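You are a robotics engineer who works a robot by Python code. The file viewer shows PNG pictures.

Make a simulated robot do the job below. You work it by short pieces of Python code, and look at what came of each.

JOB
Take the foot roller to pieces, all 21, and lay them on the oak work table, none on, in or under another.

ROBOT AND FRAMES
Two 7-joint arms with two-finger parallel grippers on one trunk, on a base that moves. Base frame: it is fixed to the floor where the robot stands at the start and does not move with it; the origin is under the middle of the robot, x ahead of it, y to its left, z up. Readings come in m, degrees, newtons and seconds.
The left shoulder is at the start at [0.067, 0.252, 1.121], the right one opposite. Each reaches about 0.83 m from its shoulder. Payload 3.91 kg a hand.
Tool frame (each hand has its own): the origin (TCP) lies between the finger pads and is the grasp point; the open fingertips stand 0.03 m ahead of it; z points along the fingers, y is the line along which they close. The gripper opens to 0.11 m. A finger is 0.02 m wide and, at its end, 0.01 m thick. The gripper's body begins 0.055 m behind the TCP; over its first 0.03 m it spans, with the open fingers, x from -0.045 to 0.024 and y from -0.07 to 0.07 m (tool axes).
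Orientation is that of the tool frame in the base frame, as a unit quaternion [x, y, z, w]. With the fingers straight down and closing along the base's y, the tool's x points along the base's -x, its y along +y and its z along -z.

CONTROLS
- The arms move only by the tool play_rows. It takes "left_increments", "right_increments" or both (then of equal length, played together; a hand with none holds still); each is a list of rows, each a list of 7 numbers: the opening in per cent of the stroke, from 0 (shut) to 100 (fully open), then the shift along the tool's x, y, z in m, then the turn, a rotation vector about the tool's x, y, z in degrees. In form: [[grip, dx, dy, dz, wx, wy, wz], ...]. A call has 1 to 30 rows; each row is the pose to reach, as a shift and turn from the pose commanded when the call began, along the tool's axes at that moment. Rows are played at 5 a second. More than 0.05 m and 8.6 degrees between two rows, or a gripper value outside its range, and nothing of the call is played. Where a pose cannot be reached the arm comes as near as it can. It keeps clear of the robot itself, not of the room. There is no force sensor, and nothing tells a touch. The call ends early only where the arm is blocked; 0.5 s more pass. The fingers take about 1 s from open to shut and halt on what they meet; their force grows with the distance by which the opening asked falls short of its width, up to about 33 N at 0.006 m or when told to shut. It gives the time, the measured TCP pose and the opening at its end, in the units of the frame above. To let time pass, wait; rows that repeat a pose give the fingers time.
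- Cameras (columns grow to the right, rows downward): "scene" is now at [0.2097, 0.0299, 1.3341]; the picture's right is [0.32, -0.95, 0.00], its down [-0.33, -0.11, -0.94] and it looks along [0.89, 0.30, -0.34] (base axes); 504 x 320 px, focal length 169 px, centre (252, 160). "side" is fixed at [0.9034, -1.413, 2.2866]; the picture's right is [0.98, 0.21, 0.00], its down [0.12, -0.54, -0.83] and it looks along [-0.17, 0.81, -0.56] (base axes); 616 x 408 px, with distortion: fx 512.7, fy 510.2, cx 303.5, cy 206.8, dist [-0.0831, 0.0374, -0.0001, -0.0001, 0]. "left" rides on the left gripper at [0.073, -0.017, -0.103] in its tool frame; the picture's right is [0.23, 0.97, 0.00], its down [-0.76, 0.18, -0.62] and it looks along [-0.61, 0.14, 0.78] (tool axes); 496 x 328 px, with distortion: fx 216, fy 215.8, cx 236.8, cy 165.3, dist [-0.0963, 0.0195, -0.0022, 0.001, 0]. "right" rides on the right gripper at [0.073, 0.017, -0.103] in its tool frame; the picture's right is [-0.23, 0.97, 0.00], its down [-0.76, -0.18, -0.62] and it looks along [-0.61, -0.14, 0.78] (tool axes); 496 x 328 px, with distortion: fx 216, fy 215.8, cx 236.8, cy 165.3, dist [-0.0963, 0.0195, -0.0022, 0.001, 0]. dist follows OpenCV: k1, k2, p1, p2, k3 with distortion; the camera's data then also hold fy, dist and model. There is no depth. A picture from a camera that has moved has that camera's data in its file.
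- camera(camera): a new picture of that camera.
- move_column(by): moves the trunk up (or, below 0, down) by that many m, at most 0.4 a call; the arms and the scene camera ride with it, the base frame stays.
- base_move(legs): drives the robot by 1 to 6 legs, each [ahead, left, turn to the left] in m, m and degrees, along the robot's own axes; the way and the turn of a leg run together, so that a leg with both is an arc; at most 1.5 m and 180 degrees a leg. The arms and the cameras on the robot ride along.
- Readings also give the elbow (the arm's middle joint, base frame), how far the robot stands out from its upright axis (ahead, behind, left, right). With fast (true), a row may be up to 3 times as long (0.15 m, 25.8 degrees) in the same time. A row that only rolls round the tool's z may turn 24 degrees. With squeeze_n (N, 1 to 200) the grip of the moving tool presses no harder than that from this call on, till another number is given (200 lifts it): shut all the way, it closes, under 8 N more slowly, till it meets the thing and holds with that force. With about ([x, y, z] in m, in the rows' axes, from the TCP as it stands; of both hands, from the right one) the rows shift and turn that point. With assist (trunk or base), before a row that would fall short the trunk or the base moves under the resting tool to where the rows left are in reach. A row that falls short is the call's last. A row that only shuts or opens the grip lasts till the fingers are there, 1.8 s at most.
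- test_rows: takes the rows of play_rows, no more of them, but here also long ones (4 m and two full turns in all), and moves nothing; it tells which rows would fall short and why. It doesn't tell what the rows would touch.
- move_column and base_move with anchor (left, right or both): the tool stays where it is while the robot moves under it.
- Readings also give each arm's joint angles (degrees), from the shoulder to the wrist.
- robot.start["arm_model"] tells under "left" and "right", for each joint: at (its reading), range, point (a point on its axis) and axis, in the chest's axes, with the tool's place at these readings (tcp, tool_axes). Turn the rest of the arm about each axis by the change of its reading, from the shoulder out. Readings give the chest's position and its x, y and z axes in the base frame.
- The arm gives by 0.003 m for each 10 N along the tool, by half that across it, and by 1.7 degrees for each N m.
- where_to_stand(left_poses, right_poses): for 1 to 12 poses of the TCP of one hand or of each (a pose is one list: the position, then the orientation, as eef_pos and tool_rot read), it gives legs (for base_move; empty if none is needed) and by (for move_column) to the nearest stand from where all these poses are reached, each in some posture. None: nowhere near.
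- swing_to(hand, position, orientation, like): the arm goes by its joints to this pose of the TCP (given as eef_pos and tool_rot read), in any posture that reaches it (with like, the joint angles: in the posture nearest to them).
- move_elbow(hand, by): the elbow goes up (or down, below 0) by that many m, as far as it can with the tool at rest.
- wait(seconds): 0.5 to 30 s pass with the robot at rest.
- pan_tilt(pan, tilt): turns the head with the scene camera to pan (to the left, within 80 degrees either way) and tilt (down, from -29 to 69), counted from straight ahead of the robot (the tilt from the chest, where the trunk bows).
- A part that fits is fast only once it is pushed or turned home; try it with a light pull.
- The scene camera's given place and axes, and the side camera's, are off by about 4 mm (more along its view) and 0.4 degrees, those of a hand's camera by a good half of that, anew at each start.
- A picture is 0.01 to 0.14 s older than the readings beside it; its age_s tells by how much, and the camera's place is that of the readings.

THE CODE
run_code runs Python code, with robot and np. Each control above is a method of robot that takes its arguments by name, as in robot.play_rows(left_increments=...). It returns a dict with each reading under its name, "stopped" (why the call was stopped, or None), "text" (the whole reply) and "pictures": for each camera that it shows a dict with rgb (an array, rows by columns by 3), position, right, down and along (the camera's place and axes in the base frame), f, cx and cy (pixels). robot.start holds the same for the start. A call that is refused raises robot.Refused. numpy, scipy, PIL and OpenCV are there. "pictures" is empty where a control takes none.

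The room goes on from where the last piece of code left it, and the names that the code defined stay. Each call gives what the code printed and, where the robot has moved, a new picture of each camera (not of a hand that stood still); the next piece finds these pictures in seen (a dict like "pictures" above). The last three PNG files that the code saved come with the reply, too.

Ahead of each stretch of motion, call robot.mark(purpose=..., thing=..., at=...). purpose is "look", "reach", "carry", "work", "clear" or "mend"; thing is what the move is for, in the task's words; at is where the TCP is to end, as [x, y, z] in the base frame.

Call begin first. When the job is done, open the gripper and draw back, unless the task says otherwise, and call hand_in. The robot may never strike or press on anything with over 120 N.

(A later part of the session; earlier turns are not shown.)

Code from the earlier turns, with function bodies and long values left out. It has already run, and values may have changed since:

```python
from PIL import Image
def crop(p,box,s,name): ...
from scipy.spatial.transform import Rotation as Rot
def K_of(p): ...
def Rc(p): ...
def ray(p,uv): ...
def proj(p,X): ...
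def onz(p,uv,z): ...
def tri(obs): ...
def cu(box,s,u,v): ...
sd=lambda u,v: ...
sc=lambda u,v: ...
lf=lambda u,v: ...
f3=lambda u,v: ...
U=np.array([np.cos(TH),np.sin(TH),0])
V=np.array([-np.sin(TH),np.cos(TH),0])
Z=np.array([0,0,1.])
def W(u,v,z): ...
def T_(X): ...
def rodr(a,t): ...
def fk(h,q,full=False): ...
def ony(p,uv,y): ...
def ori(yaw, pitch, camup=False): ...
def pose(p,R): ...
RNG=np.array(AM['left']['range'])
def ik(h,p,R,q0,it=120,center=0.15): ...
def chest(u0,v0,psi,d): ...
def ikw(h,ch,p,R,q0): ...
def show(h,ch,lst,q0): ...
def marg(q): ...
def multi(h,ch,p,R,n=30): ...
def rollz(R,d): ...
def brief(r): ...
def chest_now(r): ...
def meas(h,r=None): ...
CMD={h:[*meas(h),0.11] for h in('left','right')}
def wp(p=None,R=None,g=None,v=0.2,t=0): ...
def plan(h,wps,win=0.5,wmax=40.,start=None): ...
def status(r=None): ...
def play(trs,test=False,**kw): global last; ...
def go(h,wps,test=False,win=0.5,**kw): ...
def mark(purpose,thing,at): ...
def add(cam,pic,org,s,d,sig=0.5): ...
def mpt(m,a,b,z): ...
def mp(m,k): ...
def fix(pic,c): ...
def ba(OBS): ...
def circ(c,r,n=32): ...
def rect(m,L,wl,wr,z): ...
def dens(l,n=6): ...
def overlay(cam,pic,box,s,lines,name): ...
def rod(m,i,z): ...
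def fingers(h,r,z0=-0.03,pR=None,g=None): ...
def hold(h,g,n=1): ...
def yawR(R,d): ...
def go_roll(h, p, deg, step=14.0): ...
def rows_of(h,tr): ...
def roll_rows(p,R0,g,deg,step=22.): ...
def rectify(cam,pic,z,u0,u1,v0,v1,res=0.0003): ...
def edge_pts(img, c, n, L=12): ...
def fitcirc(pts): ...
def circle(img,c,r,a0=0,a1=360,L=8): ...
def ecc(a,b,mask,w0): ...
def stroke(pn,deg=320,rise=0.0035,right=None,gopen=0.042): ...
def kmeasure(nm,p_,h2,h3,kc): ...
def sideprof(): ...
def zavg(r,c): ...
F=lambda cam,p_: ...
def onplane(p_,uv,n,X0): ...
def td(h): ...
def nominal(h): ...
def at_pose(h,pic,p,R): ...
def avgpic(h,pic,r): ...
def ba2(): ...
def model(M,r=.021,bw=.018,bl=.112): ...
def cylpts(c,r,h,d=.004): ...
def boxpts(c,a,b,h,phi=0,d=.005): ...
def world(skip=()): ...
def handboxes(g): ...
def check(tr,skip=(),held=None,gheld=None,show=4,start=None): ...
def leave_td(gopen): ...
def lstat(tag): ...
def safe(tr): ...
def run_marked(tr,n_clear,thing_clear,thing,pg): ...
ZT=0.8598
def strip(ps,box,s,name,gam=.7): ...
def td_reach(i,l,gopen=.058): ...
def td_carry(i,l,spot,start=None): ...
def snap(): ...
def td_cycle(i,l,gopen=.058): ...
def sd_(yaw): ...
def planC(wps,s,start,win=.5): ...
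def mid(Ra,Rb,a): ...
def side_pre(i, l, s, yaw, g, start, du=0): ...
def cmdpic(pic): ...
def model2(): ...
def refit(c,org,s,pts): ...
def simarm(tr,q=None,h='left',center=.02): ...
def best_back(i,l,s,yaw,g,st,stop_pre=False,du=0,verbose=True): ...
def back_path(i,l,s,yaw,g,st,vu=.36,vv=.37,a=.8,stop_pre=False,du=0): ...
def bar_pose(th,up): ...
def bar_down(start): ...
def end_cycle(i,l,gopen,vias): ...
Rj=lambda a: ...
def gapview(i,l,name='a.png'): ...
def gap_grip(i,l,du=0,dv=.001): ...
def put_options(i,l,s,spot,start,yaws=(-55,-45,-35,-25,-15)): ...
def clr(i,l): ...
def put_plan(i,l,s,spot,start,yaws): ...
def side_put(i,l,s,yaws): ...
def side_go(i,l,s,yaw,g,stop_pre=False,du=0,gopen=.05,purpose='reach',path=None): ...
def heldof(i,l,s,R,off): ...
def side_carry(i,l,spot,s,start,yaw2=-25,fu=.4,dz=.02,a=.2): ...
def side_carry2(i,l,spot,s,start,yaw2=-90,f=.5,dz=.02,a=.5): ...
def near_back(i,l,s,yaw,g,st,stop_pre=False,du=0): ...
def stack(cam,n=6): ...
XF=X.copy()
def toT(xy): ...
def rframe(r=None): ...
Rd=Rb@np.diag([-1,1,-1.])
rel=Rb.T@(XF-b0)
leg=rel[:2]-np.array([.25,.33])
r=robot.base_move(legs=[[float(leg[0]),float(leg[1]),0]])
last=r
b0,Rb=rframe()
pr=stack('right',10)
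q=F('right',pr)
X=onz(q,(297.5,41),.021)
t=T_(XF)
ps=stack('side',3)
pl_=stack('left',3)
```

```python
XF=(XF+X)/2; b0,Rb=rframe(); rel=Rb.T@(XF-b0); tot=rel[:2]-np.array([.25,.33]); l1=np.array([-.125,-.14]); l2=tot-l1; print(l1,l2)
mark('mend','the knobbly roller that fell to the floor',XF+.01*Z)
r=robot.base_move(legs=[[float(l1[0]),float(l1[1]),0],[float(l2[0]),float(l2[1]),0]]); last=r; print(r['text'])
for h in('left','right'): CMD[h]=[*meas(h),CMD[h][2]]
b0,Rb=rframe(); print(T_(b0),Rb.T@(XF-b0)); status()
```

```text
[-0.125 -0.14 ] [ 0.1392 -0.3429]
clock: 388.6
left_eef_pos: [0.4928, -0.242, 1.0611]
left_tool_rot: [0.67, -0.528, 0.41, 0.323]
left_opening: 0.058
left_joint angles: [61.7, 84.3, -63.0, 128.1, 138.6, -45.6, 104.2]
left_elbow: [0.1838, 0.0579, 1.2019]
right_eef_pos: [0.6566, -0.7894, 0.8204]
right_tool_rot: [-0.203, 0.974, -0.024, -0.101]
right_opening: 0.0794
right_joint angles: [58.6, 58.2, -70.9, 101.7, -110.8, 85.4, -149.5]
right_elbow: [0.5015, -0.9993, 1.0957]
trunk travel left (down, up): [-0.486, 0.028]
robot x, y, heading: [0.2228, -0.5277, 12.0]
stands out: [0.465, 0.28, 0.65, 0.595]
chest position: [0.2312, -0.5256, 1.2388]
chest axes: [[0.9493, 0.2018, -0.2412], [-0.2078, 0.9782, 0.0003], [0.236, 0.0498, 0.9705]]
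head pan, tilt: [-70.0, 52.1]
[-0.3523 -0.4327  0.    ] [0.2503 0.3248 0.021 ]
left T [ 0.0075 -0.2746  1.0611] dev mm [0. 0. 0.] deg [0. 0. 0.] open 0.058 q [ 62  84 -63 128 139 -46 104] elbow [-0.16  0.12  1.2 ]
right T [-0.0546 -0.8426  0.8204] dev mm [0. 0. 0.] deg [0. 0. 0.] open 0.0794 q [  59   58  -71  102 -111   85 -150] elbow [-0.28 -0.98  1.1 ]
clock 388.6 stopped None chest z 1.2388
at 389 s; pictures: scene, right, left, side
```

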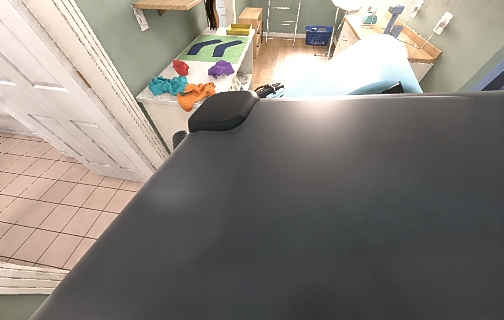

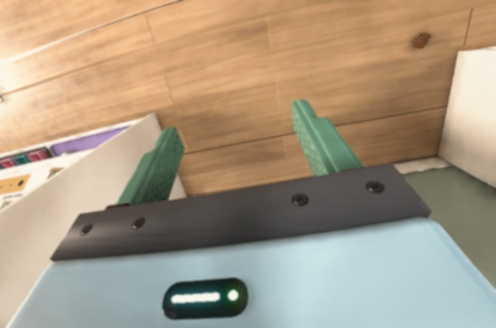

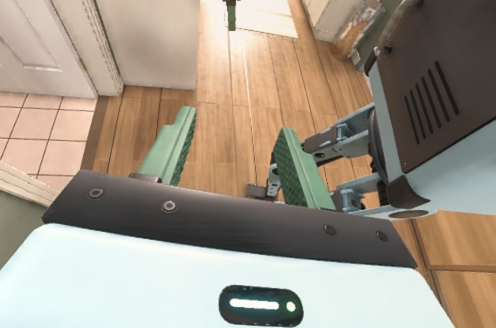

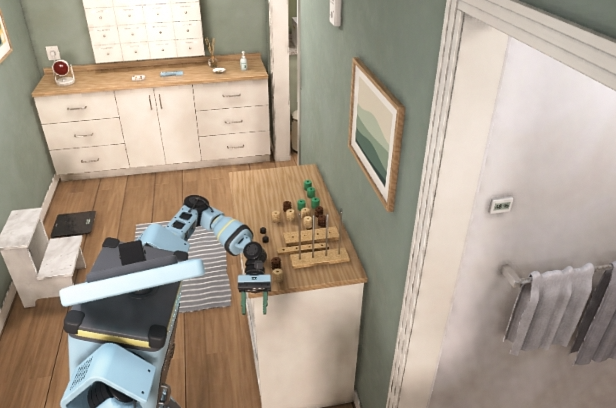

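```python
def armclear(h,q,ch=None):
    ch=ch or chest_now(last); pos,Rt,pts,ax=fk(h,q,True); P=lambda x:T_(ch[0]+ch[1]@x); out=[]
    segs=[(pts[1],pts[3],.065),(pts[3],pts[5],.07),(pts[5],pos-.055*Rt[:,2],.08),(pos-.055*Rt[:,2],pos+.03*Rt[:,2],.05),(pos+Rt@[.073,-.017,-.11],pos+Rt@[.074,-.017,-.11],.035)]
    for a,b,r in segs:
        X=np.array([P(a+t*(b-a)) for t in np.linspace(0,1,12)])
        d=np.linalg.norm(np.maximum(np.c_[.008-X[:,0],-X[:,1],X[:,2]-.86],0),axis=1); out.append(d.min()-r)
    return np.array(out)
R0=CMD['left'][1]; RF=ori(-32,110,True); pF=XF.copy(); pF[2]=.70; pF+=.03*(RF[:,0]*[1,1,0])
for via in [(-.01,-.25,.9),(-.02,-.22,.88),(0,-.28,.9)]:
  for a in(.4,.6):
    tr=plan('left',[wp(W(*via),mid(R0,RF,a),v=.22),wp(pF,RF,.07,v=.22)],.6); o=simarm(tr); qs=np.array([x[0] for x in o])
    print(via,a,len(tr),'err %.1f'%(1e3*max(x[1] for x in o)),qs[-1].round(),'marg',round(min(marg(q) for q in qs)),'j2max',qs[:,1].max().round(),o[-1][2].round(2),np.min([armclear('left',q) for q in qs],0).round(3))
pr=stack('right',6); print(T_(onz(F('right',pr),(421.5,40),.021)))
```

```text
(-0.01, -0.25, 0.9) 0.4 16 err 47.8 [  10.   18.  -11.   96.   14. -108.  171.] marg 0 j2max 85.0 [-0.25 -0.1   0.91] [0.2   0.113 0.106 0.125 0.183]
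(-0.01, -0.25, 0.9) 0.6 16 err 77.5 [  10.   18.  -11.   96.   13. -108.  171.] marg 0 j2max 85.0 [-0.25 -0.1   0.91] [0.187 0.118 0.106 0.125 0.183]
(-0.02, -0.22, 0.88) 0.4 16 err 51.3 [  10.   18.  -11.   96.   14. -108.  171.] marg 0 j2max 86.0 [-0.25 -0.1   0.91] [0.203 0.105 0.104 0.125 0.183]
(-0.02, -0.22, 0.88) 0.6 16 err 72.9 [  10.   18.  -11.   96.   14. -108.  171.] marg 0 j2max 86.0 [-0.25 -0.1   0.91] [0.197 0.116 0.106 0.125 0.183]
(0, -0.28, 0.9) 0.4 16 err 47.3 [  10.   18.  -11.   96.   14. -108.  171.] marg 0 j2max 84.0 [-0.25 -0.1   0.91] [0.186 0.116 0.106 0.125 0.183]
(0, -0.28, 0.9) 0.6 16 err 75.5 [  10.   18.  -11.   96.   13. -109.  171.] marg 0 j2max 84.0 [-0.25 -0.1   0.91] [0.161 0.119 0.106 0.125 0.183]
[-0.0424 -0.1616  0.021 ]
at 389 s; pictures: none, as the robot has not moved
```

```python
b0,Rb=rframe()
def chest_at(x,z,th): return b0+Rb@np.array([x,0,z]),Rb@Rot.from_euler('y',th,degrees=True).as_matrix()
chS=chest_now(last); chL=chest_at(.17,.76,55)
cands={'far110':ori(-32,110,True),'near70':ori(-32,70,False),'far100':ori(-32,100,True),'near80':ori(-32,80,False)}
for k,R in cands.items():
    p=XF+np.array([0,0,0])-.014*R[:,2]
    print(k)
    for tag,ch,pp in(('stand',chS,p+.66*Z),('low pre',chL,p+.18*Z),('low',chL,p)):
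        s_=multi('left',ch,pp,R,25); print('  ',tag,[(q.round().astype(int).tolist(),round(marg(q))) for q in s_[:3]])
```

```text
far110
   stand [([52, 53, -89, 98, -120, 74, 32], 41), ([57, 53, -96, 98, 62, -71, -146], 26), ([9, -13, 22, 98, -25, -103, 135], 10)]
   low pre [([76, 63, -90, 119, 42, -71, -133], 25), ([65, 63, -77, 119, -139, 74, 43], 25), ([23, -13, 18, 119, -15, -99, 137], 10)]
   low [([75, 40, -100, 73, 47, -48, -141], 31), ([71, 40, -93, 73, -135, 50, 36], 29), ([37, -10, 24, 73, -17, -68, 142], 13)]
near70
   stand [([-6, 55, -34, 113, 20, -45, 28], 31), ([26, 67, -76, 113, 11, -39, 57], 31), ([-18, 20, 3, 113, 25, -61, -18], 31)]
   low pre [([-4, 44, -10, 122, 7, -36, 19], 22), ([41, 72, -73, 122, -24, -42, 81], 22), ([-5, 19, 7, 122, 25, -44, -22], 22)]
   low [([35, 42, -54, 77, -29, -18, 70], 65), ([25, 35, -34, 77, -5, -15, 31], 58), ([21, 27, -19, 77, 19, -16, -6], 50)]
far100
   stand [([51, 57, -91, 105, -128, 64, 37], 36), ([53, 57, -94, 105, 53, -63, -142], 30), ([4, -12, 22, 105, -15, -98, 135], 11)]
   low pre [([68, 67, -85, 122, 29, -63, -129], 22), ([17, -8, 17, 122, -2, -91, 140], 15), ([40, 63, -53, 122, -152, 70, 39], 12)]
   low [([71, 43, -99, 78, 32, -40, -131], 41), ([66, 44, -91, 78, -149, 42, 44], 15), ([33, -11, 26, 78, -8, -60, 135], 12)]
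near80
   stand [([-1, 52, -33, 112, 29, -59, 21], 32), ([27, 64, -72, 112, 28, -49, 43], 32), ([-12, 24, -3, 112, 22, -73, -10], 32)]
   low pre [([11, 60, -30, 124, 6, -49, 39], 20), ([43, 71, -69, 124, -2, -48, 64], 20), ([0, 21, 4, 124, 19, -59, -13], 20)]
   low [([34, 40, -48, 80, 4, -28, 34], 63), ([20, 10, 2, 80, 21, -37, -32], 33), ([22, -2, 18, 80, -159, 42, 128], 5)]
at 389 s; pictures: none, as the robot has not moved
```

```python
def simch(tr,q,ch,h='left'):
    out=[]
    for p,R,g in tr:
        q,e=ik(h,ch[1].T@(p-ch[0]),ch[1].T@R,q,it=14,center=.02); out.append((q.copy(),e))
    return out
def rep(tag,o,ch=None):
    qs=np.array([x[0] for x in o]); print('  ',tag,len(o),'err %.1f'%(1e3*max(x[1] for x in o)),qs[-1].round(),'marg',round(min(marg(q) for q in qs)),'j2max',qs[:,1].max().round(),'travel',abs(np.diff(qs,axis=0)).sum().round(),np.min([armclear('left',q,ch) for q in qs],0).round(3)); return qs[-1]
q0=np.array(last['left_joint angles']); PLAN={}
for k,R,cu_ in(('near72',ori(-32,72,False),True),('near105',ori(-32,105,False),False)):
    print(k); p=XF-.014*R[:,2]; pS=p+.66*Z
    tr=plan('left',[wp(W(-.02,-.25,.9),mid(R0,R,.5),v=.22),wp(pS,R,.07,v=.22)],.6,wmax=40); qS=rep('to pre',simch(tr,q0,chS)); PLAN[k]=tr
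    q=qS; oo=[]
    for t in np.linspace(0,1,20):
        ch=chest_at(.005+t*.165,1.238-t*.478,14+t*41); o=simch([(pS-t*.478*Z,R,0)],q,ch); q=o[0][0]; oo+=o
    print('   squat',q.round(),round(min(marg(x[0]) for x in oo)))
    rep('down',simch(plan('left',[wp(p)],start=(pS-.478*Z,R,0)),q,chL),chL)
    for hd in(10,35,60):
        R2=ori(hd,18 if cu_ else 15,cu_); pl=W(.06,.06,ZT+.024)-.014*R2[:,2]; f=R2[:,2]*[1,1,0]
        tr=plan('left',[wp(W(-.06,-.15,.9),mid(R,R2,.6)),wp(pl+.08*Z-.04*f,R2),wp(pl+.03*Z),wp(pl,v=.06)],.5,start=(pS,R,0)); rep('put %d'%hd,simch(tr,qS,chS))
```

```text
near72
   to pre 20 err 0.0 [ 35.  67. -86. 113.  13. -40.  59.] marg 16 j2max 84.0 travel 283.0 [0.219 0.087 0.085 0.116 0.159]
   squat [ 37.  72. -67. 123. -18. -43.  75.] 21
   down 7 err 0.0 [ 41.  45. -65.  77. -28. -22.  77.] marg 23 j2max 71.0 travel 109.0 [0.042 0.037 0.085 0.116 0.159]
   put 10 26 err 53.1 [  48.   93. -104.  117.  -54.  -65.  -32.] marg 0 j2max 106.0 travel 451.0 [ 0.207  0.09  -0.033 -0.031  0.104]
   put 35 24 err 41.3 [  69.   84. -119.  122.  -25.  -88.  -40.] marg 0 j2max 93.0 travel 475.0 [ 0.191  0.077 -0.035 -0.031  0.101]
   put 60 22 err 24.5 [  89.   70. -134.  118.    7. -107.  -29.] marg 0 j2max 72.0 travel 489.0 [ 0.191  0.076 -0.035 -0.031  0.098]
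near105
   to pre 18 err 0.0 [ 51.  55. -90. 102.  56. -69.  34.] marg 16 j2max 84.0 travel 279.0 [0.165 0.074 0.095 0.119 0.147]
   squat [ 63.  65. -77. 121.  35. -70.  46.] 23
   down 8 err 0.0 [ 61.  42. -80.  76.  35. -50.  33.] marg 24 j2max 64.0 travel 105.0 [-0.014 -0.029  0.095  0.119  0.147]
   put 10 20 err 84.1 [ 35.  92. -92. 115. -56. -69. 149.] marg 0 j2max 105.0 travel 410.0 [ 0.17   0.077 -0.036 -0.03   0.047]
   put 35 21 err 72.1 [ 35.  83. -84. 120. -30. -89. 137.] marg 0 j2max 92.0 travel 360.0 [ 0.169  0.074 -0.038 -0.03   0.027]
   put 60 22 err 50.7 [  37.   73.  -74.  116.  -10. -109.  133.] marg 0 j2max 77.0 travel 346.0 [ 0.168  0.072 -0.038 -0.03   0.034]
at 389 s; pictures: none, as the robot has not moved
```

```python
for spot in((.06,.06),(.25,.055)):
  for hd in(-25,0,25,50):
    for cu_ in(True,False):
        R2=ori(hd,18 if cu_ else 15,cu_); pl=W(*spot,ZT+.024)-.014*R2[:,2]
        s_=multi('left',chS,pl,R2,20); print(spot,hd,cu_,[(q.round().astype(int).tolist(),round(marg(q)),round(armclear('left',q)[1],2)) for q in s_[:3]])
```

```text
(0.06, 0.06) -25 True [([14, 96, -74, 97, -104, -56, 3], 47, np.float64(0.08)), ([-6, 15, 56, 97, 93, -68, 106], 38, np.float64(0.08)), ([-29, 35, 38, 97, -54, 39, -86], 37, np.float64(0.08))]
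(0.06, 0.06) -25 False [([21, 95, -80, 96, 76, 59, 3], 48, np.float64(0.08)), ([-5, 14, 57, 96, 94, -70, -77], 37, np.float64(0.08)), ([-40, 47, 30, 96, -15, 31, 63], 26, np.float64(0.08))]
(0.06, 0.06) 0 True [([-5, 96, -56, 112, -65, -63, -22], 32, np.float64(0.1)), ([-17, 10, 46, 112, -105, 34, -49], 32, np.float64(0.1)), ([-39, 38, 29, 112, -38, -3, -93], 27, np.float64(0.1))]
(0.06, 0.06) 0 False [([18, 94, -78, 111, 112, 64, -22], 33, np.float64(0.09)), ([-17, 10, 45, 111, -98, 31, 124], 33, np.float64(0.09)), ([-36, 33, 29, 111, 10, 1, 35], 30, np.float64(0.09))]
(0.06, 0.06) 25 True [([-11, 88, -40, 121, -37, -77, -41], 23, np.float64(0.08)), ([-30, 31, 20, 121, -34, -37, -100], 23, np.float64(0.08)), ([19, 89, -71, 121, -37, -78, -40], 23, np.float64(0.08))]
(0.06, 0.06) 25 False [([-25, 20, 25, 119, -33, -28, 67], 25, np.float64(0.08)), ([-16, 3, 36, 119, 0, -22, 19], 25, np.float64(0.08)), ([5, 87, -57, 119, -40, -80, 140], 25, np.float64(0.08))]
(0.06, 0.06) 50 True [([-17, 39, 3, 120, -38, -77, -89], 24, np.float64(0.07)), ([-11, 10, 20, 120, 137, 56, 65], 24, np.float64(0.07)), ([28, 78, -69, 120, -15, -99, -48], 16, np.float64(0.07))]
(0.06, 0.06) 50 False [([-11, 10, 19, 119, -49, -54, 69], 25, np.float64(0.07)), ([-14, 21, 12, 119, 133, 63, -101], 25, np.float64(0.07)), ([15, 75, -55, 119, -21, -99, 129], 16, np.float64(0.07))]
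(0.25, 0.055) -25 True [([9, 55, 1, 70, -41, 31, -90], 68, np.float64(0.02)), ([14, 38, 24, 70, -79, 47, -75], 61, np.float64(0.02)), ([60, 77, -91, 70, -127, -34, 32], 37, np.float64(0.02))]
(0.25, 0.055) -25 False [([47, 76, -76, 68, 50, 36, 32], 66, np.float64(0.01)), ([11, 46, 13, 68, -56, 38, 94], 66, np.float64(0.01)), ([23, 72, -41, 68, 28, 30, 44], 66, np.float64(0.01))]
(0.25, 0.055) 0 True [([2, 58, -5, 88, -28, -11, -90], 56, np.float64(0.02)), ([44, 78, -73, 88, -56, -31, -34], 56, np.float64(0.02)), ([9, 28, 25, 88, -125, 26, -29], 39, np.float64(0.02))]
(0.25, 0.055) 0 False [([2, 51, 2, 87, -18, -7, 71], 57, np.float64(0.01)), ([2, 45, 8, 87, 26, -7, 21], 57, np.float64(0.01)), ([11, 24, 29, 87, 62, -27, -41], 47, np.float64(0.01))]
(0.25, 0.055) 25 True [([11, 53, -14, 94, -25, -46, -91], 50, np.float64(0.02)), ([49, 72, -75, 94, -21, -57, -59], 50, np.float64(0.02)), ([46, -14, 70, 94, 21, -37, 120], 9, np.float64(0.02))]
(0.25, 0.055) 25 False [([36, 69, -58, 93, -27, -56, 118], 51, np.float64(0.01)), ([15, 14, 25, 93, -14, -27, 27], 37, np.float64(0.01)), ([78, 70, -113, 93, -21, -63, 135], 34, np.float64(0.01))]
(0.25, 0.055) 50 True [([22, 29, -2, 88, -39, -65, -104], 50, np.float64(0.05)), ([30, 50, -33, 88, -22, -77, -83], 38, np.float64(0.05)), ([25, 8, 21, 88, 129, 48, 56], 31, np.float64(0.06))]
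(0.25, 0.055) 50 False [([37, 54, -47, 86, -20, -80, 106], 35, np.float64(0.05)), ([22, 16, 11, 86, 129, 54, -112], 35, np.float64(0.05)), ([24, 8, 20, 86, -55, -47, 61], 31, np.float64(0.05))]
at 389 s; pictures: none, as the robot has not moved
```

```python
def ik_j2(p,R,ch,j2,q0):
    from scipy.optimize import least_squares
    pc_,Rc_=ch[1].T@(p-ch[0]),ch[1].T@R
    def f(q):
        pp,RR_=fk('left',q); return np.r_[pp-pc_,.25*Rot.from_matrix(Rc_@RR_.T).as_rotvec(),(q[1]-j2)*1e-3]
    s_=least_squares(f,np.clip(q0,RNG[:,0]+1,RNG[:,1]-1),bounds=(RNG[:,0],RNG[:,1])); return s_.x,np.linalg.norm(s_.fun[:6])
for k,R,cu_ in(('near72',ori(-32,72,False),True),('near102',ori(-32,102,False),False)):
  for j2 in(15,30):
    p=XF-.014*R[:,2]; pS=p+.62*Z
    qS,e=ik_j2(pS,R,chS,j2,np.array([0,j2,-20,100,20,-70,0.])); print(k,j2,qS.round(),round(e,4))
    q=qS; oo=[]
    for t in np.linspace(0,1,20):
        ch=chest_at(.005+t*.165,1.238-t*.478,14+t*41); o=simch([(pS-t*.478*Z,R,0)],q,ch); q=o[0][0]; oo+=o
    print('   squat',q.round(),round(min(marg(x[0]) for x in oo)),'elbow',(Rb.T@(chL[0]+chL[1]@fk('left',q,True)[2][3]-b0)).round(2))
    rep('down',simch(plan('left',[wp(p)],start=(pS-.478*Z,R,0)),q,chL),chL)
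    for hd in(0,25,45):
        R2=ori(hd,18 if cu_ else 12,cu_); pl=W(.06,.06,ZT+.024)-.014*R2[:,2]; f=R2[:,2]*[1,1,0]
        tr=plan('left',[wp(W(-.04,-.17,.80),mid(R,R2,.6)),wp(W(-.01,-.08,.95),mid(R,R2,.9)),wp(pl+.06*Z,R2),wp(pl+.03*Z),wp(pl,v=.06)],.5,start=(pS,R,0)); rep('put %d'%hd,simch(tr,qS,chS))
```

```text
near72 15 [-15.  15.   4. 104.  23. -59. -24.] 0.0
   squat [  0.  16.   6. 114.  25. -44. -25.] 30 elbow [-0.06  0.35  0.53]
   down 6 err 0.0 [ 19.  16.  -5.  77.  31. -24. -33.] marg 32 j2max 16.0 travel 95.0 [0.19  0.096 0.085 0.116 0.159]
   put 0 28 err 0.3 [-44.  45.  26. 112. -72. -11. -53.] marg 0 j2max 77.0 travel 572.0 [ 0.332  0.096 -0.033 -0.031  0.103]
   put 25 26 err 10.5 [-32.  86. -18. 121. -38. -76. -43.] marg 0 j2max 105.0 travel 529.0 [ 0.284  0.083 -0.034 -0.031  0.103]
   put 45 24 err 1.5 [-18.  64. -13. 121. -30. -85. -67.] marg 0 j2max 70.0 travel 457.0 [ 0.244  0.074 -0.035 -0.031  0.099]
near72 30 [-14.  30. -10. 104.  24. -53.  -6.] 0.0
   squat [  0.  28.  -3. 114.  18. -39.  -6.] 30 elbow [-0.04  0.41  0.55]
   down 6 err 0.0 [ 20.  24. -15.  77.  22. -20. -13.] marg 32 j2max 28.0 travel 98.0 [0.178 0.096 0.085 0.116 0.159]
   put 0 28 err 0.3 [-24.  99. -40. 112. -64. -67. -20.] marg 0 j2max 111.0 travel 447.0 [ 0.281  0.096 -0.033 -0.031  0.103]
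   put 25 26 err 10.2 [ -9.  88. -43. 121. -37. -77. -41.] marg 0 j2max 98.0 travel 434.0 [ 0.238  0.083 -0.034 -0.031  0.103]
   put 45 24 err 19.8 [-18.  65. -14. 121. -29. -86. -66.] marg 0 j2max 71.0 travel 491.0 [ 0.21   0.074 -0.035 -0.031  0.099]
near102 15 [  2.  15.  -5.  95.  11. -94. -15.] 0.0
   squat [ 16.  18.  -3. 114.  10. -85. -11.] 21 elbow [0.01 0.35 0.48]
   down 7 err 0.0 [ 30.  14.  -8.  77.   8. -63. -13.] marg 31 j2max 18.0 travel 84.0 [0.186 0.109 0.094 0.119 0.147]
   put 0 22 err 0.0 [-36.  33.  28. 109.  37.   5.   8.] marg 3 j2max 33.0 travel 359.0 [ 0.266  0.092 -0.039 -0.03   0.049]
   put 25 22 err 4.2 [-18.   6.  33. 118. -15. -18.  37.] marg 0 j2max 15.0 travel 357.0 [ 0.266  0.077 -0.041 -0.03   0.031]
   put 45 23 err 0.0 [-11.   3.  25. 118. -50. -39.  64.] marg 2 j2max 15.0 travel 380.0 [ 0.265  0.067 -0.042 -0.03   0.023]
near102 30 [  6.  30. -22.  95.  25. -88.   1.] 0.0
   squat [ 19.  34. -16. 114.  19. -81.   7.] 26 elbow [0.04 0.43 0.5 ]
   down 7 err 0.0 [ 33.  24. -23.  77.  15. -60.  -0.] marg 32 j2max 34.0 travel 94.0 [0.15  0.087 0.094 0.119 0.147]
   put 0 22 err 0.0 [-34.  31.  29. 109.   3.   4.  40.] marg 3 j2max 34.0 travel 399.0 [ 0.221  0.092 -0.039 -0.03   0.049]
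   put 25 22 err 4.1 [-24.  17.  25. 118. -39. -24.  71.] marg 0 j2max 32.0 travel 400.0 [ 0.221  0.077 -0.041 -0.03   0.031]
   put 45 23 err 0.0 [-18.  23.  12. 118. -51. -57.  84.] marg 2 j2max 31.0 travel 362.0 [ 0.22   0.067 -0.042 -0.03   0.023]
at 389 s; pictures: none, as the robot has not moved
```

```python
RF=ori(-32,102,False); pS=XF-.014*RF[:,2]+.62*Z
for j2 in(22,30):
    qS,e=ik_j2(pS,RF,chS,j2,np.array([0,j2,-20,100,20,-70,0.])); print(qS.round())
    for t in np.linspace(0,1,9):
        q=q0+t*(qS-q0); pos,Rt,pts,_=fk('left',q,True); P=lambda x:T_(chS[0]+chS[1]@x)
        print('  ',P(pos).round(2),'robot',(Rb.T@(chS[0]+chS[1]@pos-b0)).round(2),'elbow',P(pts[3]).round(2),'wrist',P(pts[5]).round(2),armclear('left',q).round(2))
```

```text
[  3.  22. -13.  95.  17. -92.  -7.]
   [ 0.01 -0.27  1.06] robot [0.32 0.22 1.06] elbow [-0.16  0.12  1.2 ] wrist [ 0.04 -0.11  1.15] [0.32 0.24 0.22 0.27 0.35]
   [ 0.02 -0.28  1.01] robot [0.33 0.22 1.01] elbow [-0.14  0.11  1.17] wrist [ 0.05 -0.13  1.12] [0.28 0.21 0.21 0.25 0.33]
   [ 0.03 -0.29  0.97] robot [0.35 0.22 0.97] elbow [-0.13  0.09  1.13] wrist [ 0.07 -0.15  1.09] [0.23 0.18 0.19 0.24 0.3 ]
   [ 0.05 -0.29  0.92] robot [0.37 0.22 0.92] elbow [-0.13  0.07  1.08] wrist [ 0.07 -0.17  1.06] [0.19 0.15 0.18 0.22 0.26]
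   [ 0.06 -0.28  0.86] robot [0.38 0.23 0.86] elbow [-0.14  0.04  1.04] wrist [ 0.07 -0.18  1.02] [0.17 0.12 0.16 0.21 0.23]
   [ 0.06 -0.27  0.81] robot [0.38 0.24 0.81] elbow [-0.16  0.02  1.  ] wrist [ 0.07 -0.19  0.98] [0.16 0.1  0.14 0.19 0.2 ]
   [ 0.05 -0.24  0.75] robot [0.36 0.27 0.75] elbow [-0.2  -0.01  0.97] wrist [ 0.05 -0.19  0.94] [0.16 0.09 0.12 0.17 0.17]
   [ 0.02 -0.2   0.7 ] robot [0.32 0.3  0.7 ] elbow [-0.24 -0.04  0.94] wrist [ 0.03 -0.19  0.89] [0.2  0.09 0.11 0.15 0.15]
   [-0.04 -0.16  0.65] robot [0.25 0.32 0.65] elbow [-0.28 -0.07  0.92] wrist [-0.01 -0.18  0.84] [0.24 0.11 0.09 0.12 0.15]
[  6.  30. -22.  95.  25. -88.   1.]
   [ 0.01 -0.27  1.06] robot [0.32 0.22 1.06] elbow [-0.16  0.12  1.2 ] wrist [ 0.04 -0.11  1.15] [0.32 0.24 0.22 0.27 0.35]
   [ 0.02 -0.28  1.01] robot [0.33 0.22 1.01] elbow [-0.14  0.11  1.17] wrist [ 0.05 -0.12  1.12] [0.28 0.21 0.2  0.25 0.32]
   [ 0.03 -0.28  0.96] robot [0.34 0.22 0.96] elbow [-0.13  0.09  1.13] wrist [ 0.06 -0.14  1.09] [0.24 0.18 0.18 0.22 0.29]
   [ 0.04 -0.27  0.91] robot [0.35 0.23 0.91] elbow [-0.13  0.08  1.1 ] wrist [ 0.07 -0.16  1.05] [0.21 0.15 0.16 0.21 0.26]
   [ 0.04 -0.27  0.85] robot [0.36 0.24 0.85] elbow [-0.14  0.06  1.06] wrist [ 0.07 -0.17  1.02] [0.18 0.12 0.14 0.19 0.22]
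   [ 0.04 -0.25  0.8 ] robot [0.36 0.25 0.8 ] elbow [-0.16  0.04  1.02] wrist [ 0.06 -0.18  0.97] [0.16 0.09 0.13 0.18 0.19]
   [ 0.03 -0.23  0.75] robot [0.34 0.27 0.75] elbow [-0.19  0.01  0.99] wrist [ 0.05 -0.18  0.93] [0.17 0.08 0.11 0.16 0.17]
   [ 0.  -0.2  0.7] robot [0.31 0.3  0.7 ] elbow [-0.22 -0.01  0.96] wrist [ 0.02 -0.18  0.89] [0.18 0.08 0.1  0.14 0.15]
   [-0.04 -0.16  0.65] robot [0.25 0.32 0.65] elbow [-0.26 -0.03  0.94] wrist [-0.01 -0.18  0.84] [0.22 0.1  0.09 0.12 0.15]
at 389 s; pictures: none, as the robot has not moved
```

```python
qS,e=ik_j2(pS,RF,chS,26,np.array([0,26,-20,100,20,-70,0.]))
mark('mend','the knobbly roller that fell to the floor',XF+.013*Z)
P_=pose(pS,RF)
r=robot.swing_to(hand='left',position=P_[:3],orientation=P_[3:],like=[float(x) for x in qS]); last=r; CMD['left']=[pS,RF,.058]; status()
r=robot.pan_tilt(pan=15,tilt=40); last=r
r=robot.move_column(by=-.25); last=r; print(r['text'])
ch=chest_now(last); print('chest',Rb.T@(ch[0]-b0),np.degrees(np.arcsin(-ch[1][2,0])),armclear('left',last['left_joint angles']))
for h in('left','right'): CMD[h]=[*meas(h),CMD[h][2]]
status()
```

```text
left T [-0.0432 -0.1629  0.6549] dev mm [-0.5 -0.3  0.2] deg [ 0.1 -0.2 -0.4] open 0.058 q [  4  26 -18  96  21 -90  -3] elbow [-0.27 -0.05  0.93]
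right T [-0.0546 -0.8426  0.8207] dev mm [0.  0.  0.3] deg [0. 0. 0.] open 0.0794 q [  59   58  -71  102 -111   85 -150] elbow [-0.28 -0.98  1.1 ]
clock 392.2 stopped None chest z 1.2391
clock: 397.9
left_eef_pos: [0.403, -0.1588, 0.4062]
left_tool_rot: [0.081, 0.991, 0.007, -0.107]
left_opening: 0.058
left_joint angles: [16.6, 30.1, -17.2, 105.1, 21.3, -88.2, 1.6]
left_elbow: [0.1549, -0.1211, 0.6924]
right_eef_pos: [0.6558, -0.7889, 0.571]
right_tool_rot: [-0.203, 0.974, -0.022, -0.099]
right_opening: 0.0794
right_joint angles: [65.0, 64.2, -57.3, 115.4, -115.8, 87.5, -145.2]
right_elbow: [0.5166, -1.0179, 0.8372]
trunk travel left (down, up): [-0.236, 0.278]
robot x, y, heading: [0.2228, -0.5278, 12.0]
stands out: [0.464, 0.322, 0.486, 0.617]
chest position: [0.2987, -0.5101, 0.9895]
chest axes: [[0.7816, 0.1661, -0.6013], [-0.2078, 0.9782, 0.0], [0.5882, 0.1249, 0.799]]
head pan, tilt: [15.0, 40.0]
chest [0.0779 0.0014 0.9895] 36.96306013414489 [0.1982 0.095  0.0936 0.1187 0.1464]
left T [-0.0428 -0.163   0.4062] dev mm [0. 0. 0.] deg [0. 0. 0.] open 0.058 q [ 17  30 -17 105  21 -88   2] elbow [-0.26 -0.03  0.69]
right T [-0.0551 -0.8418  0.571 ] dev mm [0. 0. 0.] deg [0. 0. 0.] open 0.0794 q [  65   64  -57  115 -116   88 -145] elbow [-0.27 -1.    0.84]
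clock 397.9 stopped None chest z 0.9895
at 398 s; pictures: scene, right, left, side
```

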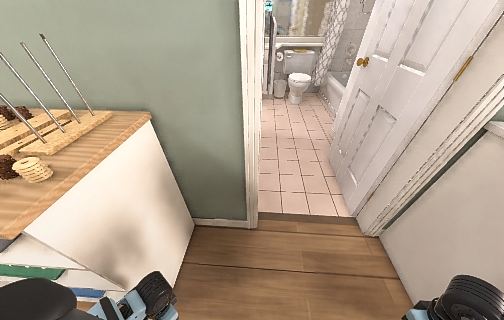

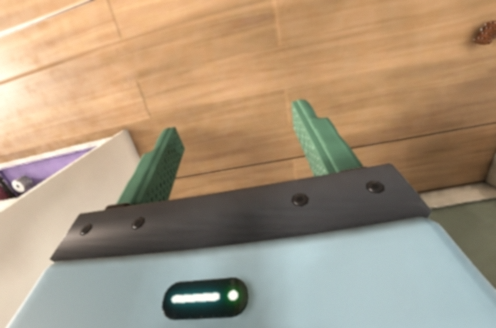

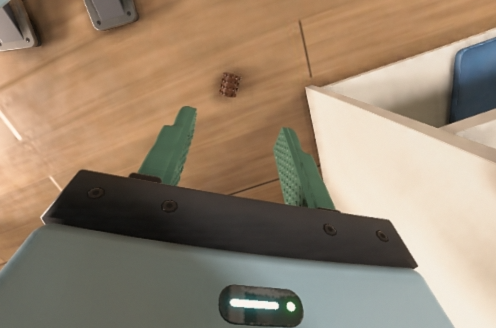

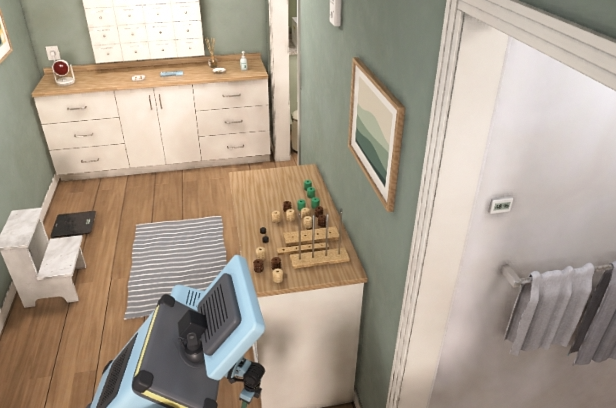

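```python
pmid=stack('left',4); pmid=avgpic('left',pmid,last)
r=robot.move_column(by=-.225); last=r; print(r['text'])
ch=chest_now(last); print('chest',Rb.T@(ch[0]-b0),np.degrees(np.arcsin(-ch[1][2,0])),armclear('left',last['left_joint angles']))
for h in('left','right'): CMD[h]=[*meas(h),CMD[h][2]]
status()
plo=avgpic('left',stack('left',6),last); t=T_(XF)
Image.fromarray(rectify('left',plo,.021,t[0]-.05,t[0]+.05,t[1]-.05,t[1]+.05,.0001)).point(lambda x:255*(x/255)**.7).save('a.png')
crop(plo,(170,40,300,150),8,'b.png')
```

```text
clock: 401.1
left_eef_pos: [0.4028, -0.1583, 0.1809]
left_tool_rot: [0.081, 0.991, 0.007, -0.107]
left_opening: 0.058
left_joint angles: [16.8, 33.3, -17.1, 111.8, 19.7, -83.7, 5.5]
left_elbow: [0.1688, -0.1007, 0.4932]
right_eef_pos: [0.6567, -0.7889, 0.3464]
right_tool_rot: [-0.203, 0.974, -0.023, -0.103]
right_opening: 0.0794
right_joint angles: [61.3, 69.4, -48.8, 126.0, -119.4, 86.3, -140.9]
right_elbow: [0.5396, -1.0245, 0.6196]
trunk travel left (down, up): [-0.011, 0.503]
robot x, y, heading: [0.2228, -0.5278, 12.0]
stands out: [0.49, 0.31, 0.504, 0.632]
chest position: [0.362, -0.4969, 0.764]
chest axes: [[0.6587, 0.14, -0.7393], [-0.2079, 0.9782, 0.0], [0.7232, 0.1537, 0.6734]]
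head pan, tilt: [15.0, 40.0]
chest [0.1426 0.0012 0.764 ] 47.67182040478309 [0.1665 0.0892 0.0945 0.1196 0.1472]
left T [-0.0428 -0.1625  0.1809] dev mm [0. 0. 0.] deg [0. 0. 0.] open 0.058 q [ 17  33 -17 112  20 -84   6] elbow [-0.24 -0.02  0.49]
right T [-0.0543 -0.8422  0.3464] dev mm [0. 0. 0.] deg [0. 0. 0.] open 0.0794 q [  61   69  -49  126 -119   86 -141] elbow [-0.25 -1.01  0.62]
clock 401.1 stopped None chest z 0.764
at 401 s; pictures: scene, right, left, side, a.png, b.png
```

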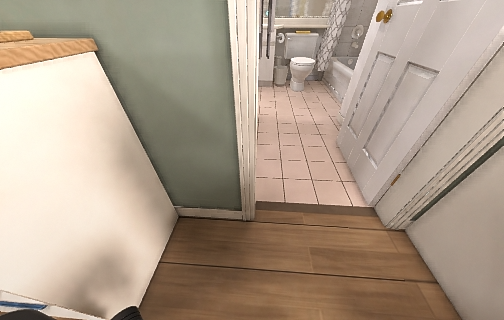

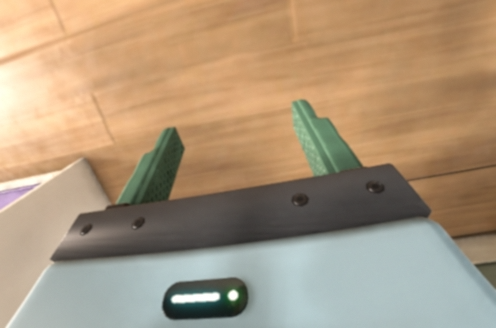

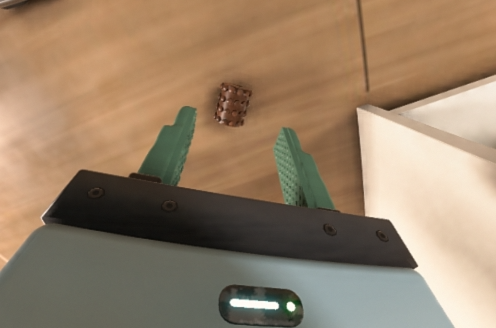

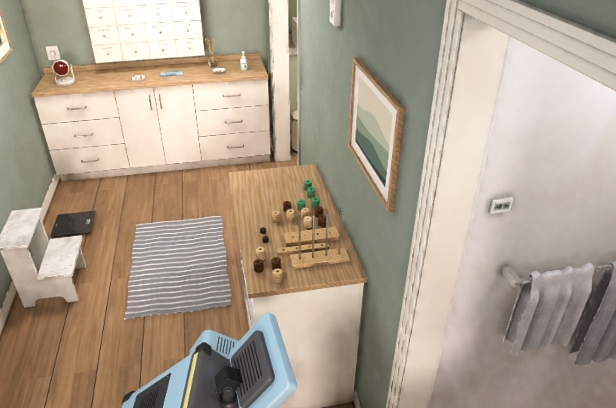

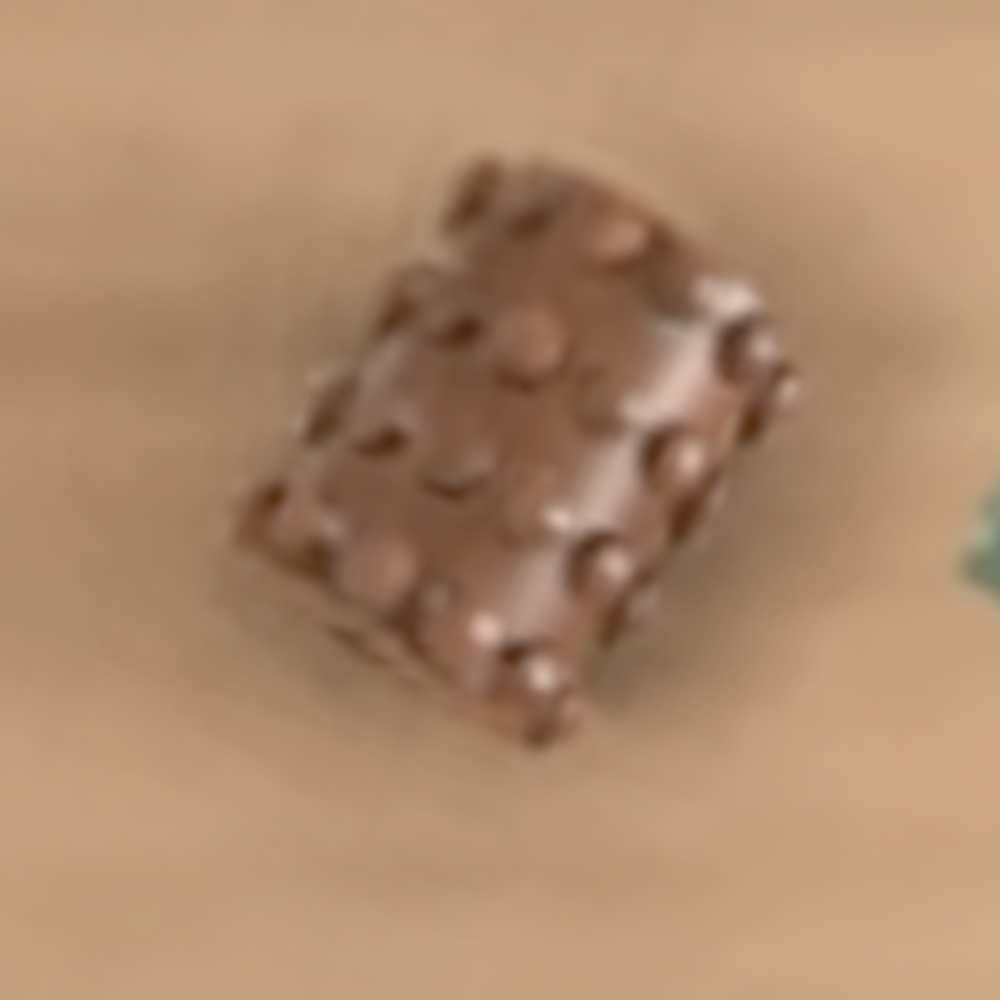

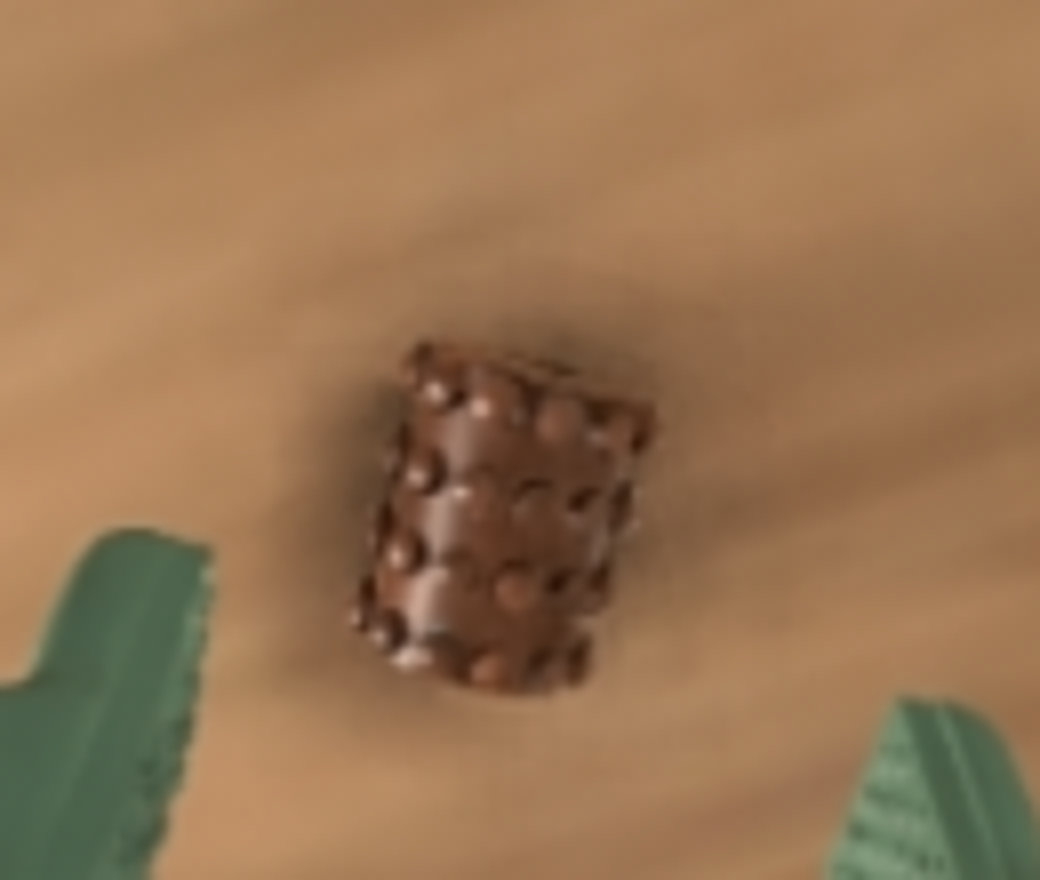

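```python
CF=XF+.0046*U-.0017*V; CF[2]=.0205; ax_=np.cos(np.radians(-32))*U+np.sin(np.radians(-32))*V
SF=.0138; pG=CF+.0035*ax_-SF*RF[:,2]; print(T_(pG))
tr=plan('left',[wp(pG+.035*Z,RF,.066,v=.16),wp(pG,v=.05)],.4)
o=simarm(tr); print(o[-1],min(marg(x[0]) for x in o),np.min([armclear('left',x[0]) for x in o],0)); safe(tr)
mark('mend','the knobbly roller that fell to the floor',pG)
play({'left':tr+[(tr[-1][0],RF,0.0)]},squeeze_n=14); d=lstat('gripped'); aF=snap(); strip([aF],(150,50,330,210),6,'a.png')
```

```text
[-0.0352 -0.1662  0.034 ]
(array([ 31.0575,  22.4978, -24.0885,  72.8654,  16.2721, -61.2095,  -1.7493]), np.float64(2.4116193254083265e-07), array([-0.1912, -0.0877,  0.4423])) 32.61956609323521 [0.1527 0.0887 0.0935 0.1188 0.1458]
rows 9 | every row is in reach
  gripped [-0.0331 -0.166   0.034 ] dev [2.  0.2 0. ] open 0.0406 q [ 31  22 -24  73  16 -61  -2] elbow z 0.4407 t 404.9
at 405 s; pictures: scene, left, side, a.png
```

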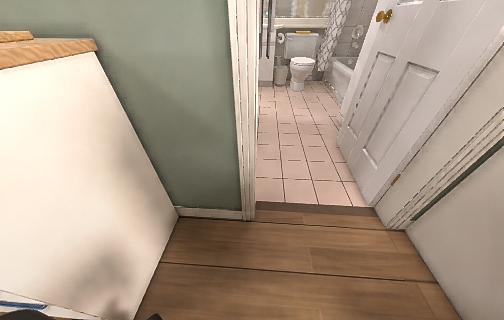

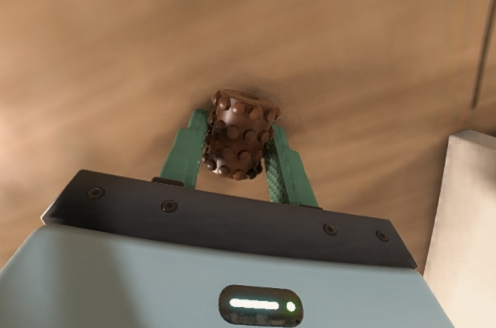

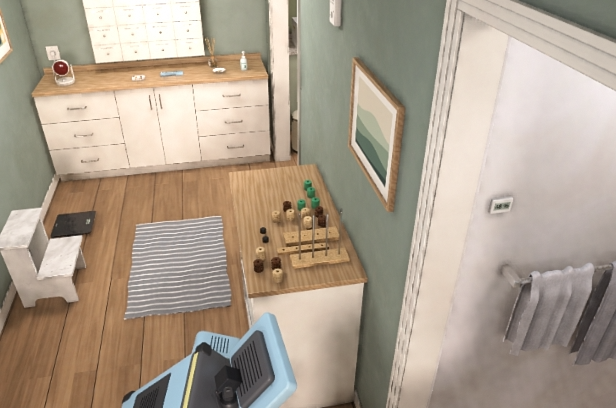

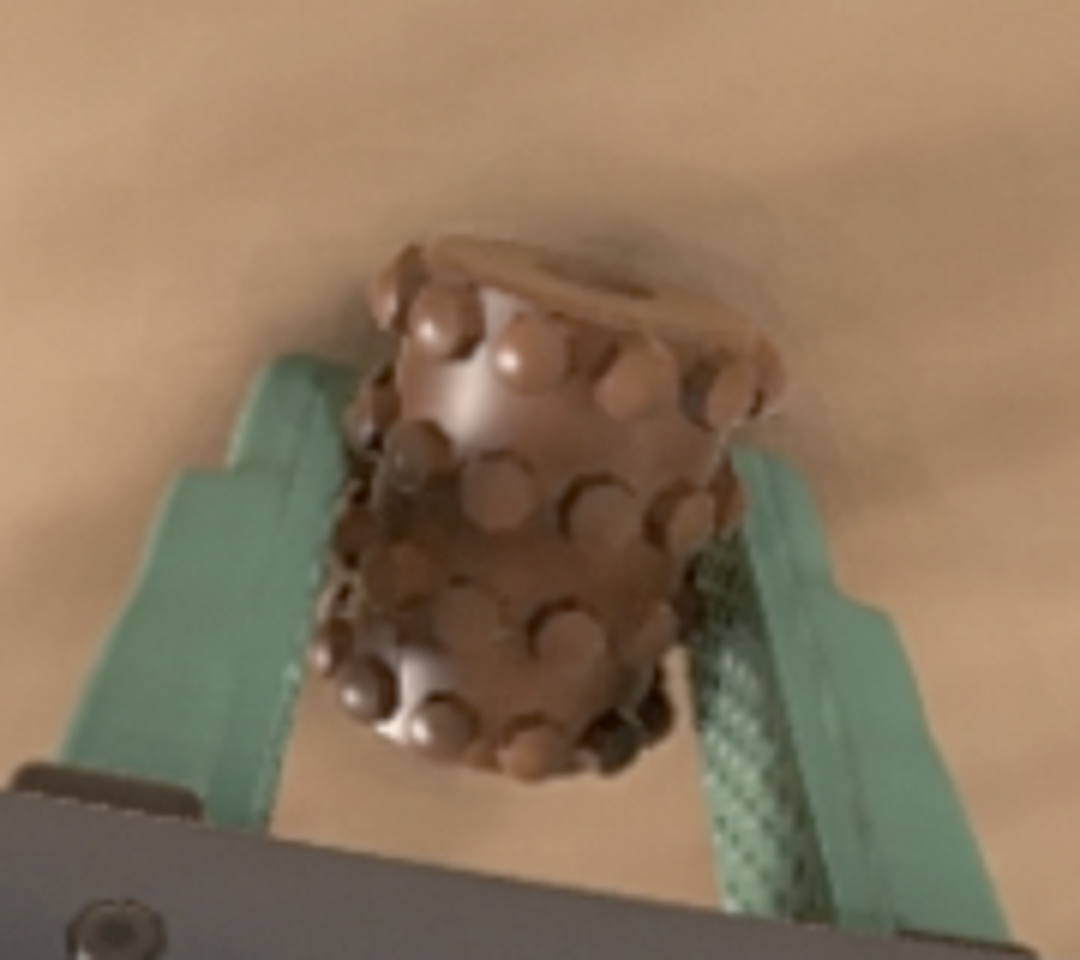

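```python
q=F('left',cmdpic(aF)); pG,RF,_=CMD['left']
E=onz(q,(248.7,96.2),.0205); print('end face centre in tool',RF.T@(E-pG),'along axis from TCP',(E-pG)@ax_)
tr=plan('left',[wp(pG+.02*Z,v=.07),wp(pG+.14*Z,v=.16)],.4); safe(tr)
mark('mend','the knobbly roller that fell to the floor',W(.05,.055,ZT+.03))
play({'left':tr}); lstat('lifted'); b=snap(); strip([aF,b],(175,50,300,210),5,'a.png')
```

```text
end face centre in tool [0.0286 0.0012 0.0199] along axis from TCP -0.03206805894942569
rows 8 | every row is in reach
  lifted [-0.0336 -0.167   0.1745] dev [ 1.5 -0.8  0.5] open 0.0406 q [ 18  32 -17 110  19 -83   5] elbow z 0.4835 t 407.0
at 407 s; pictures: scene, left, side, a.png
```

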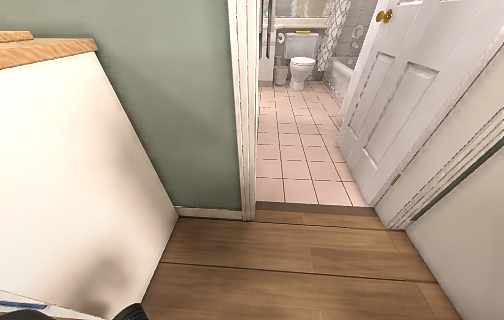

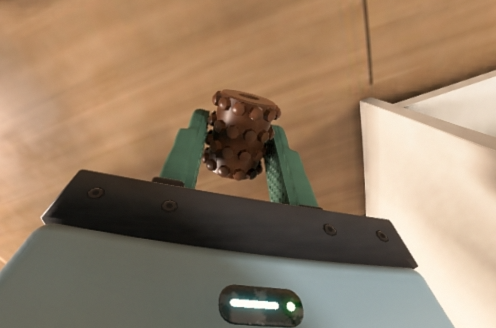

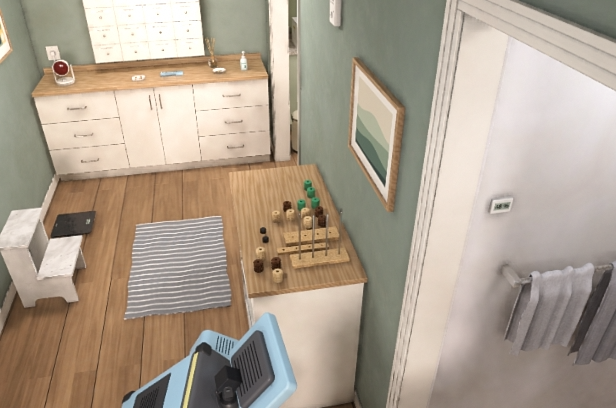

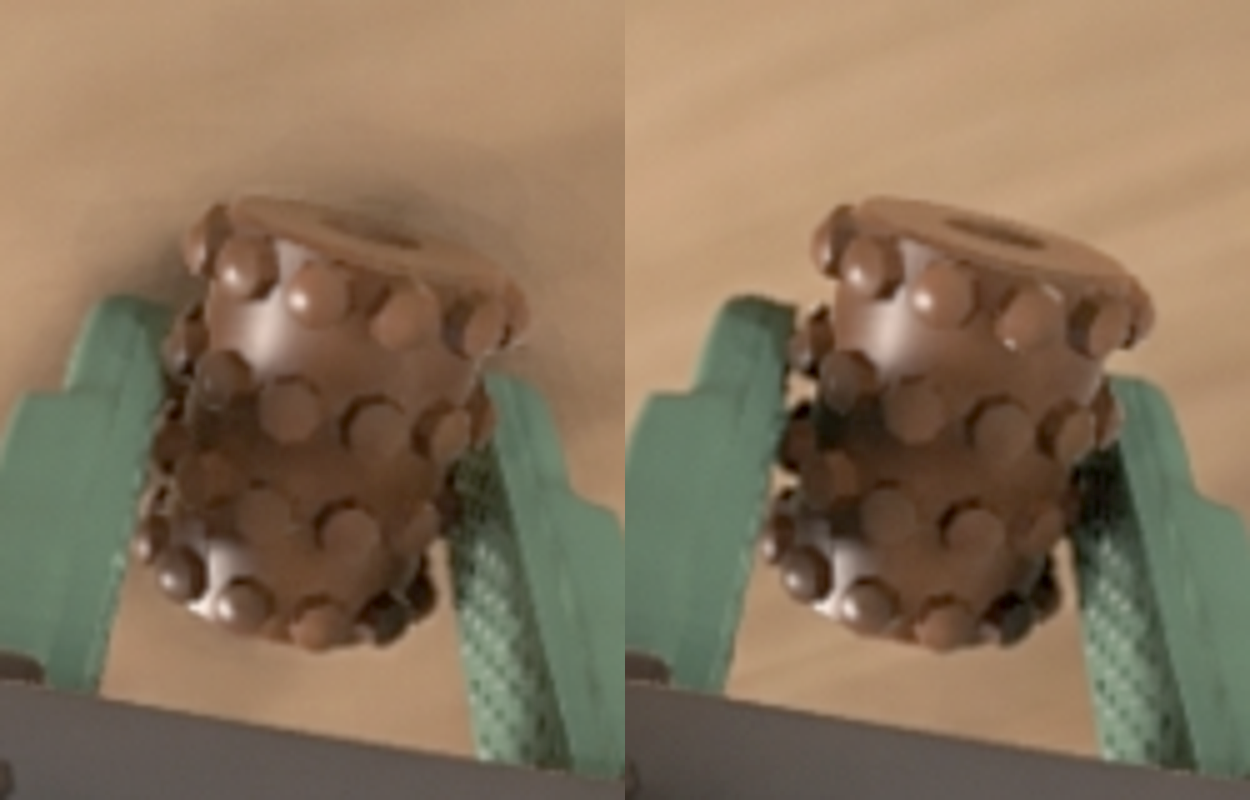

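```python
E_tool=RF.T@(E-pG); A_tool=RF.T@(-ax_)
r=robot.move_column(by=.25); last=r; print(r['stopped'],r['left_opening'],armclear('left',last['left_joint angles']))
assert not r['stopped'] and r['left_opening']>.038
r=robot.move_column(by=.24); last=r; print(r['text'])
for h in('left','right'): CMD[h]=[*meas(h),CMD[h][2]]
status(); b=snap(); strip([aF,b],(175,50,300,210),5,'a.png')
```

```text
None 0.0406 [0.1856 0.0915 0.0959 0.12   0.1468]
clock: 414.1
left_eef_pos: [0.4101, -0.1605, 0.6625]
left_tool_rot: [0.076, 0.992, 0.009, -0.102]
left_opening: 0.0406
left_joint angles: [7.4, 31.1, -27.0, 91.0, 27.4, -86.3, 3.5]
left_elbow: [0.1637, -0.1167, 0.9534]
right_eef_pos: [0.6544, -0.789, 0.8325]
right_tool_rot: [-0.203, 0.974, -0.023, -0.101]
right_opening: 0.0794
right_joint angles: [52.1, 56.0, -65.6, 99.1, -112.4, 87.9, -151.6]
right_elbow: [0.4914, -0.9945, 1.0978]
trunk travel left (down, up): [-0.501, 0.013]
robot x, y, heading: [0.2228, -0.5278, 12.0]
stands out: [0.464, 0.28, 0.49, 0.589]
chest position: [0.2197, -0.5253, 1.2522]
chest axes: [[0.9619, 0.2044, -0.1814], [-0.2079, 0.9782, 0.0], [0.1775, 0.0377, 0.9834]]
head pan, tilt: [15.0, 40.0]
left T [-0.0369 -0.1673  0.6625] dev mm [0. 0. 0.] deg [0. 0. 0.] open 0.0406 q [  7  31 -27  91  27 -86   4] elbow [-0.25 -0.03  0.95]
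right T [-0.0564 -0.8413  0.8325] dev mm [0. 0. 0.] deg [0. 0. 0.] open 0.0794 q [  52   56  -66   99 -112   88 -152] elbow [-0.29 -0.97  1.1 ]
clock 414.1 stopped None chest z 1.2522
at 414 s; pictures: scene, right, left, side, a.png
```

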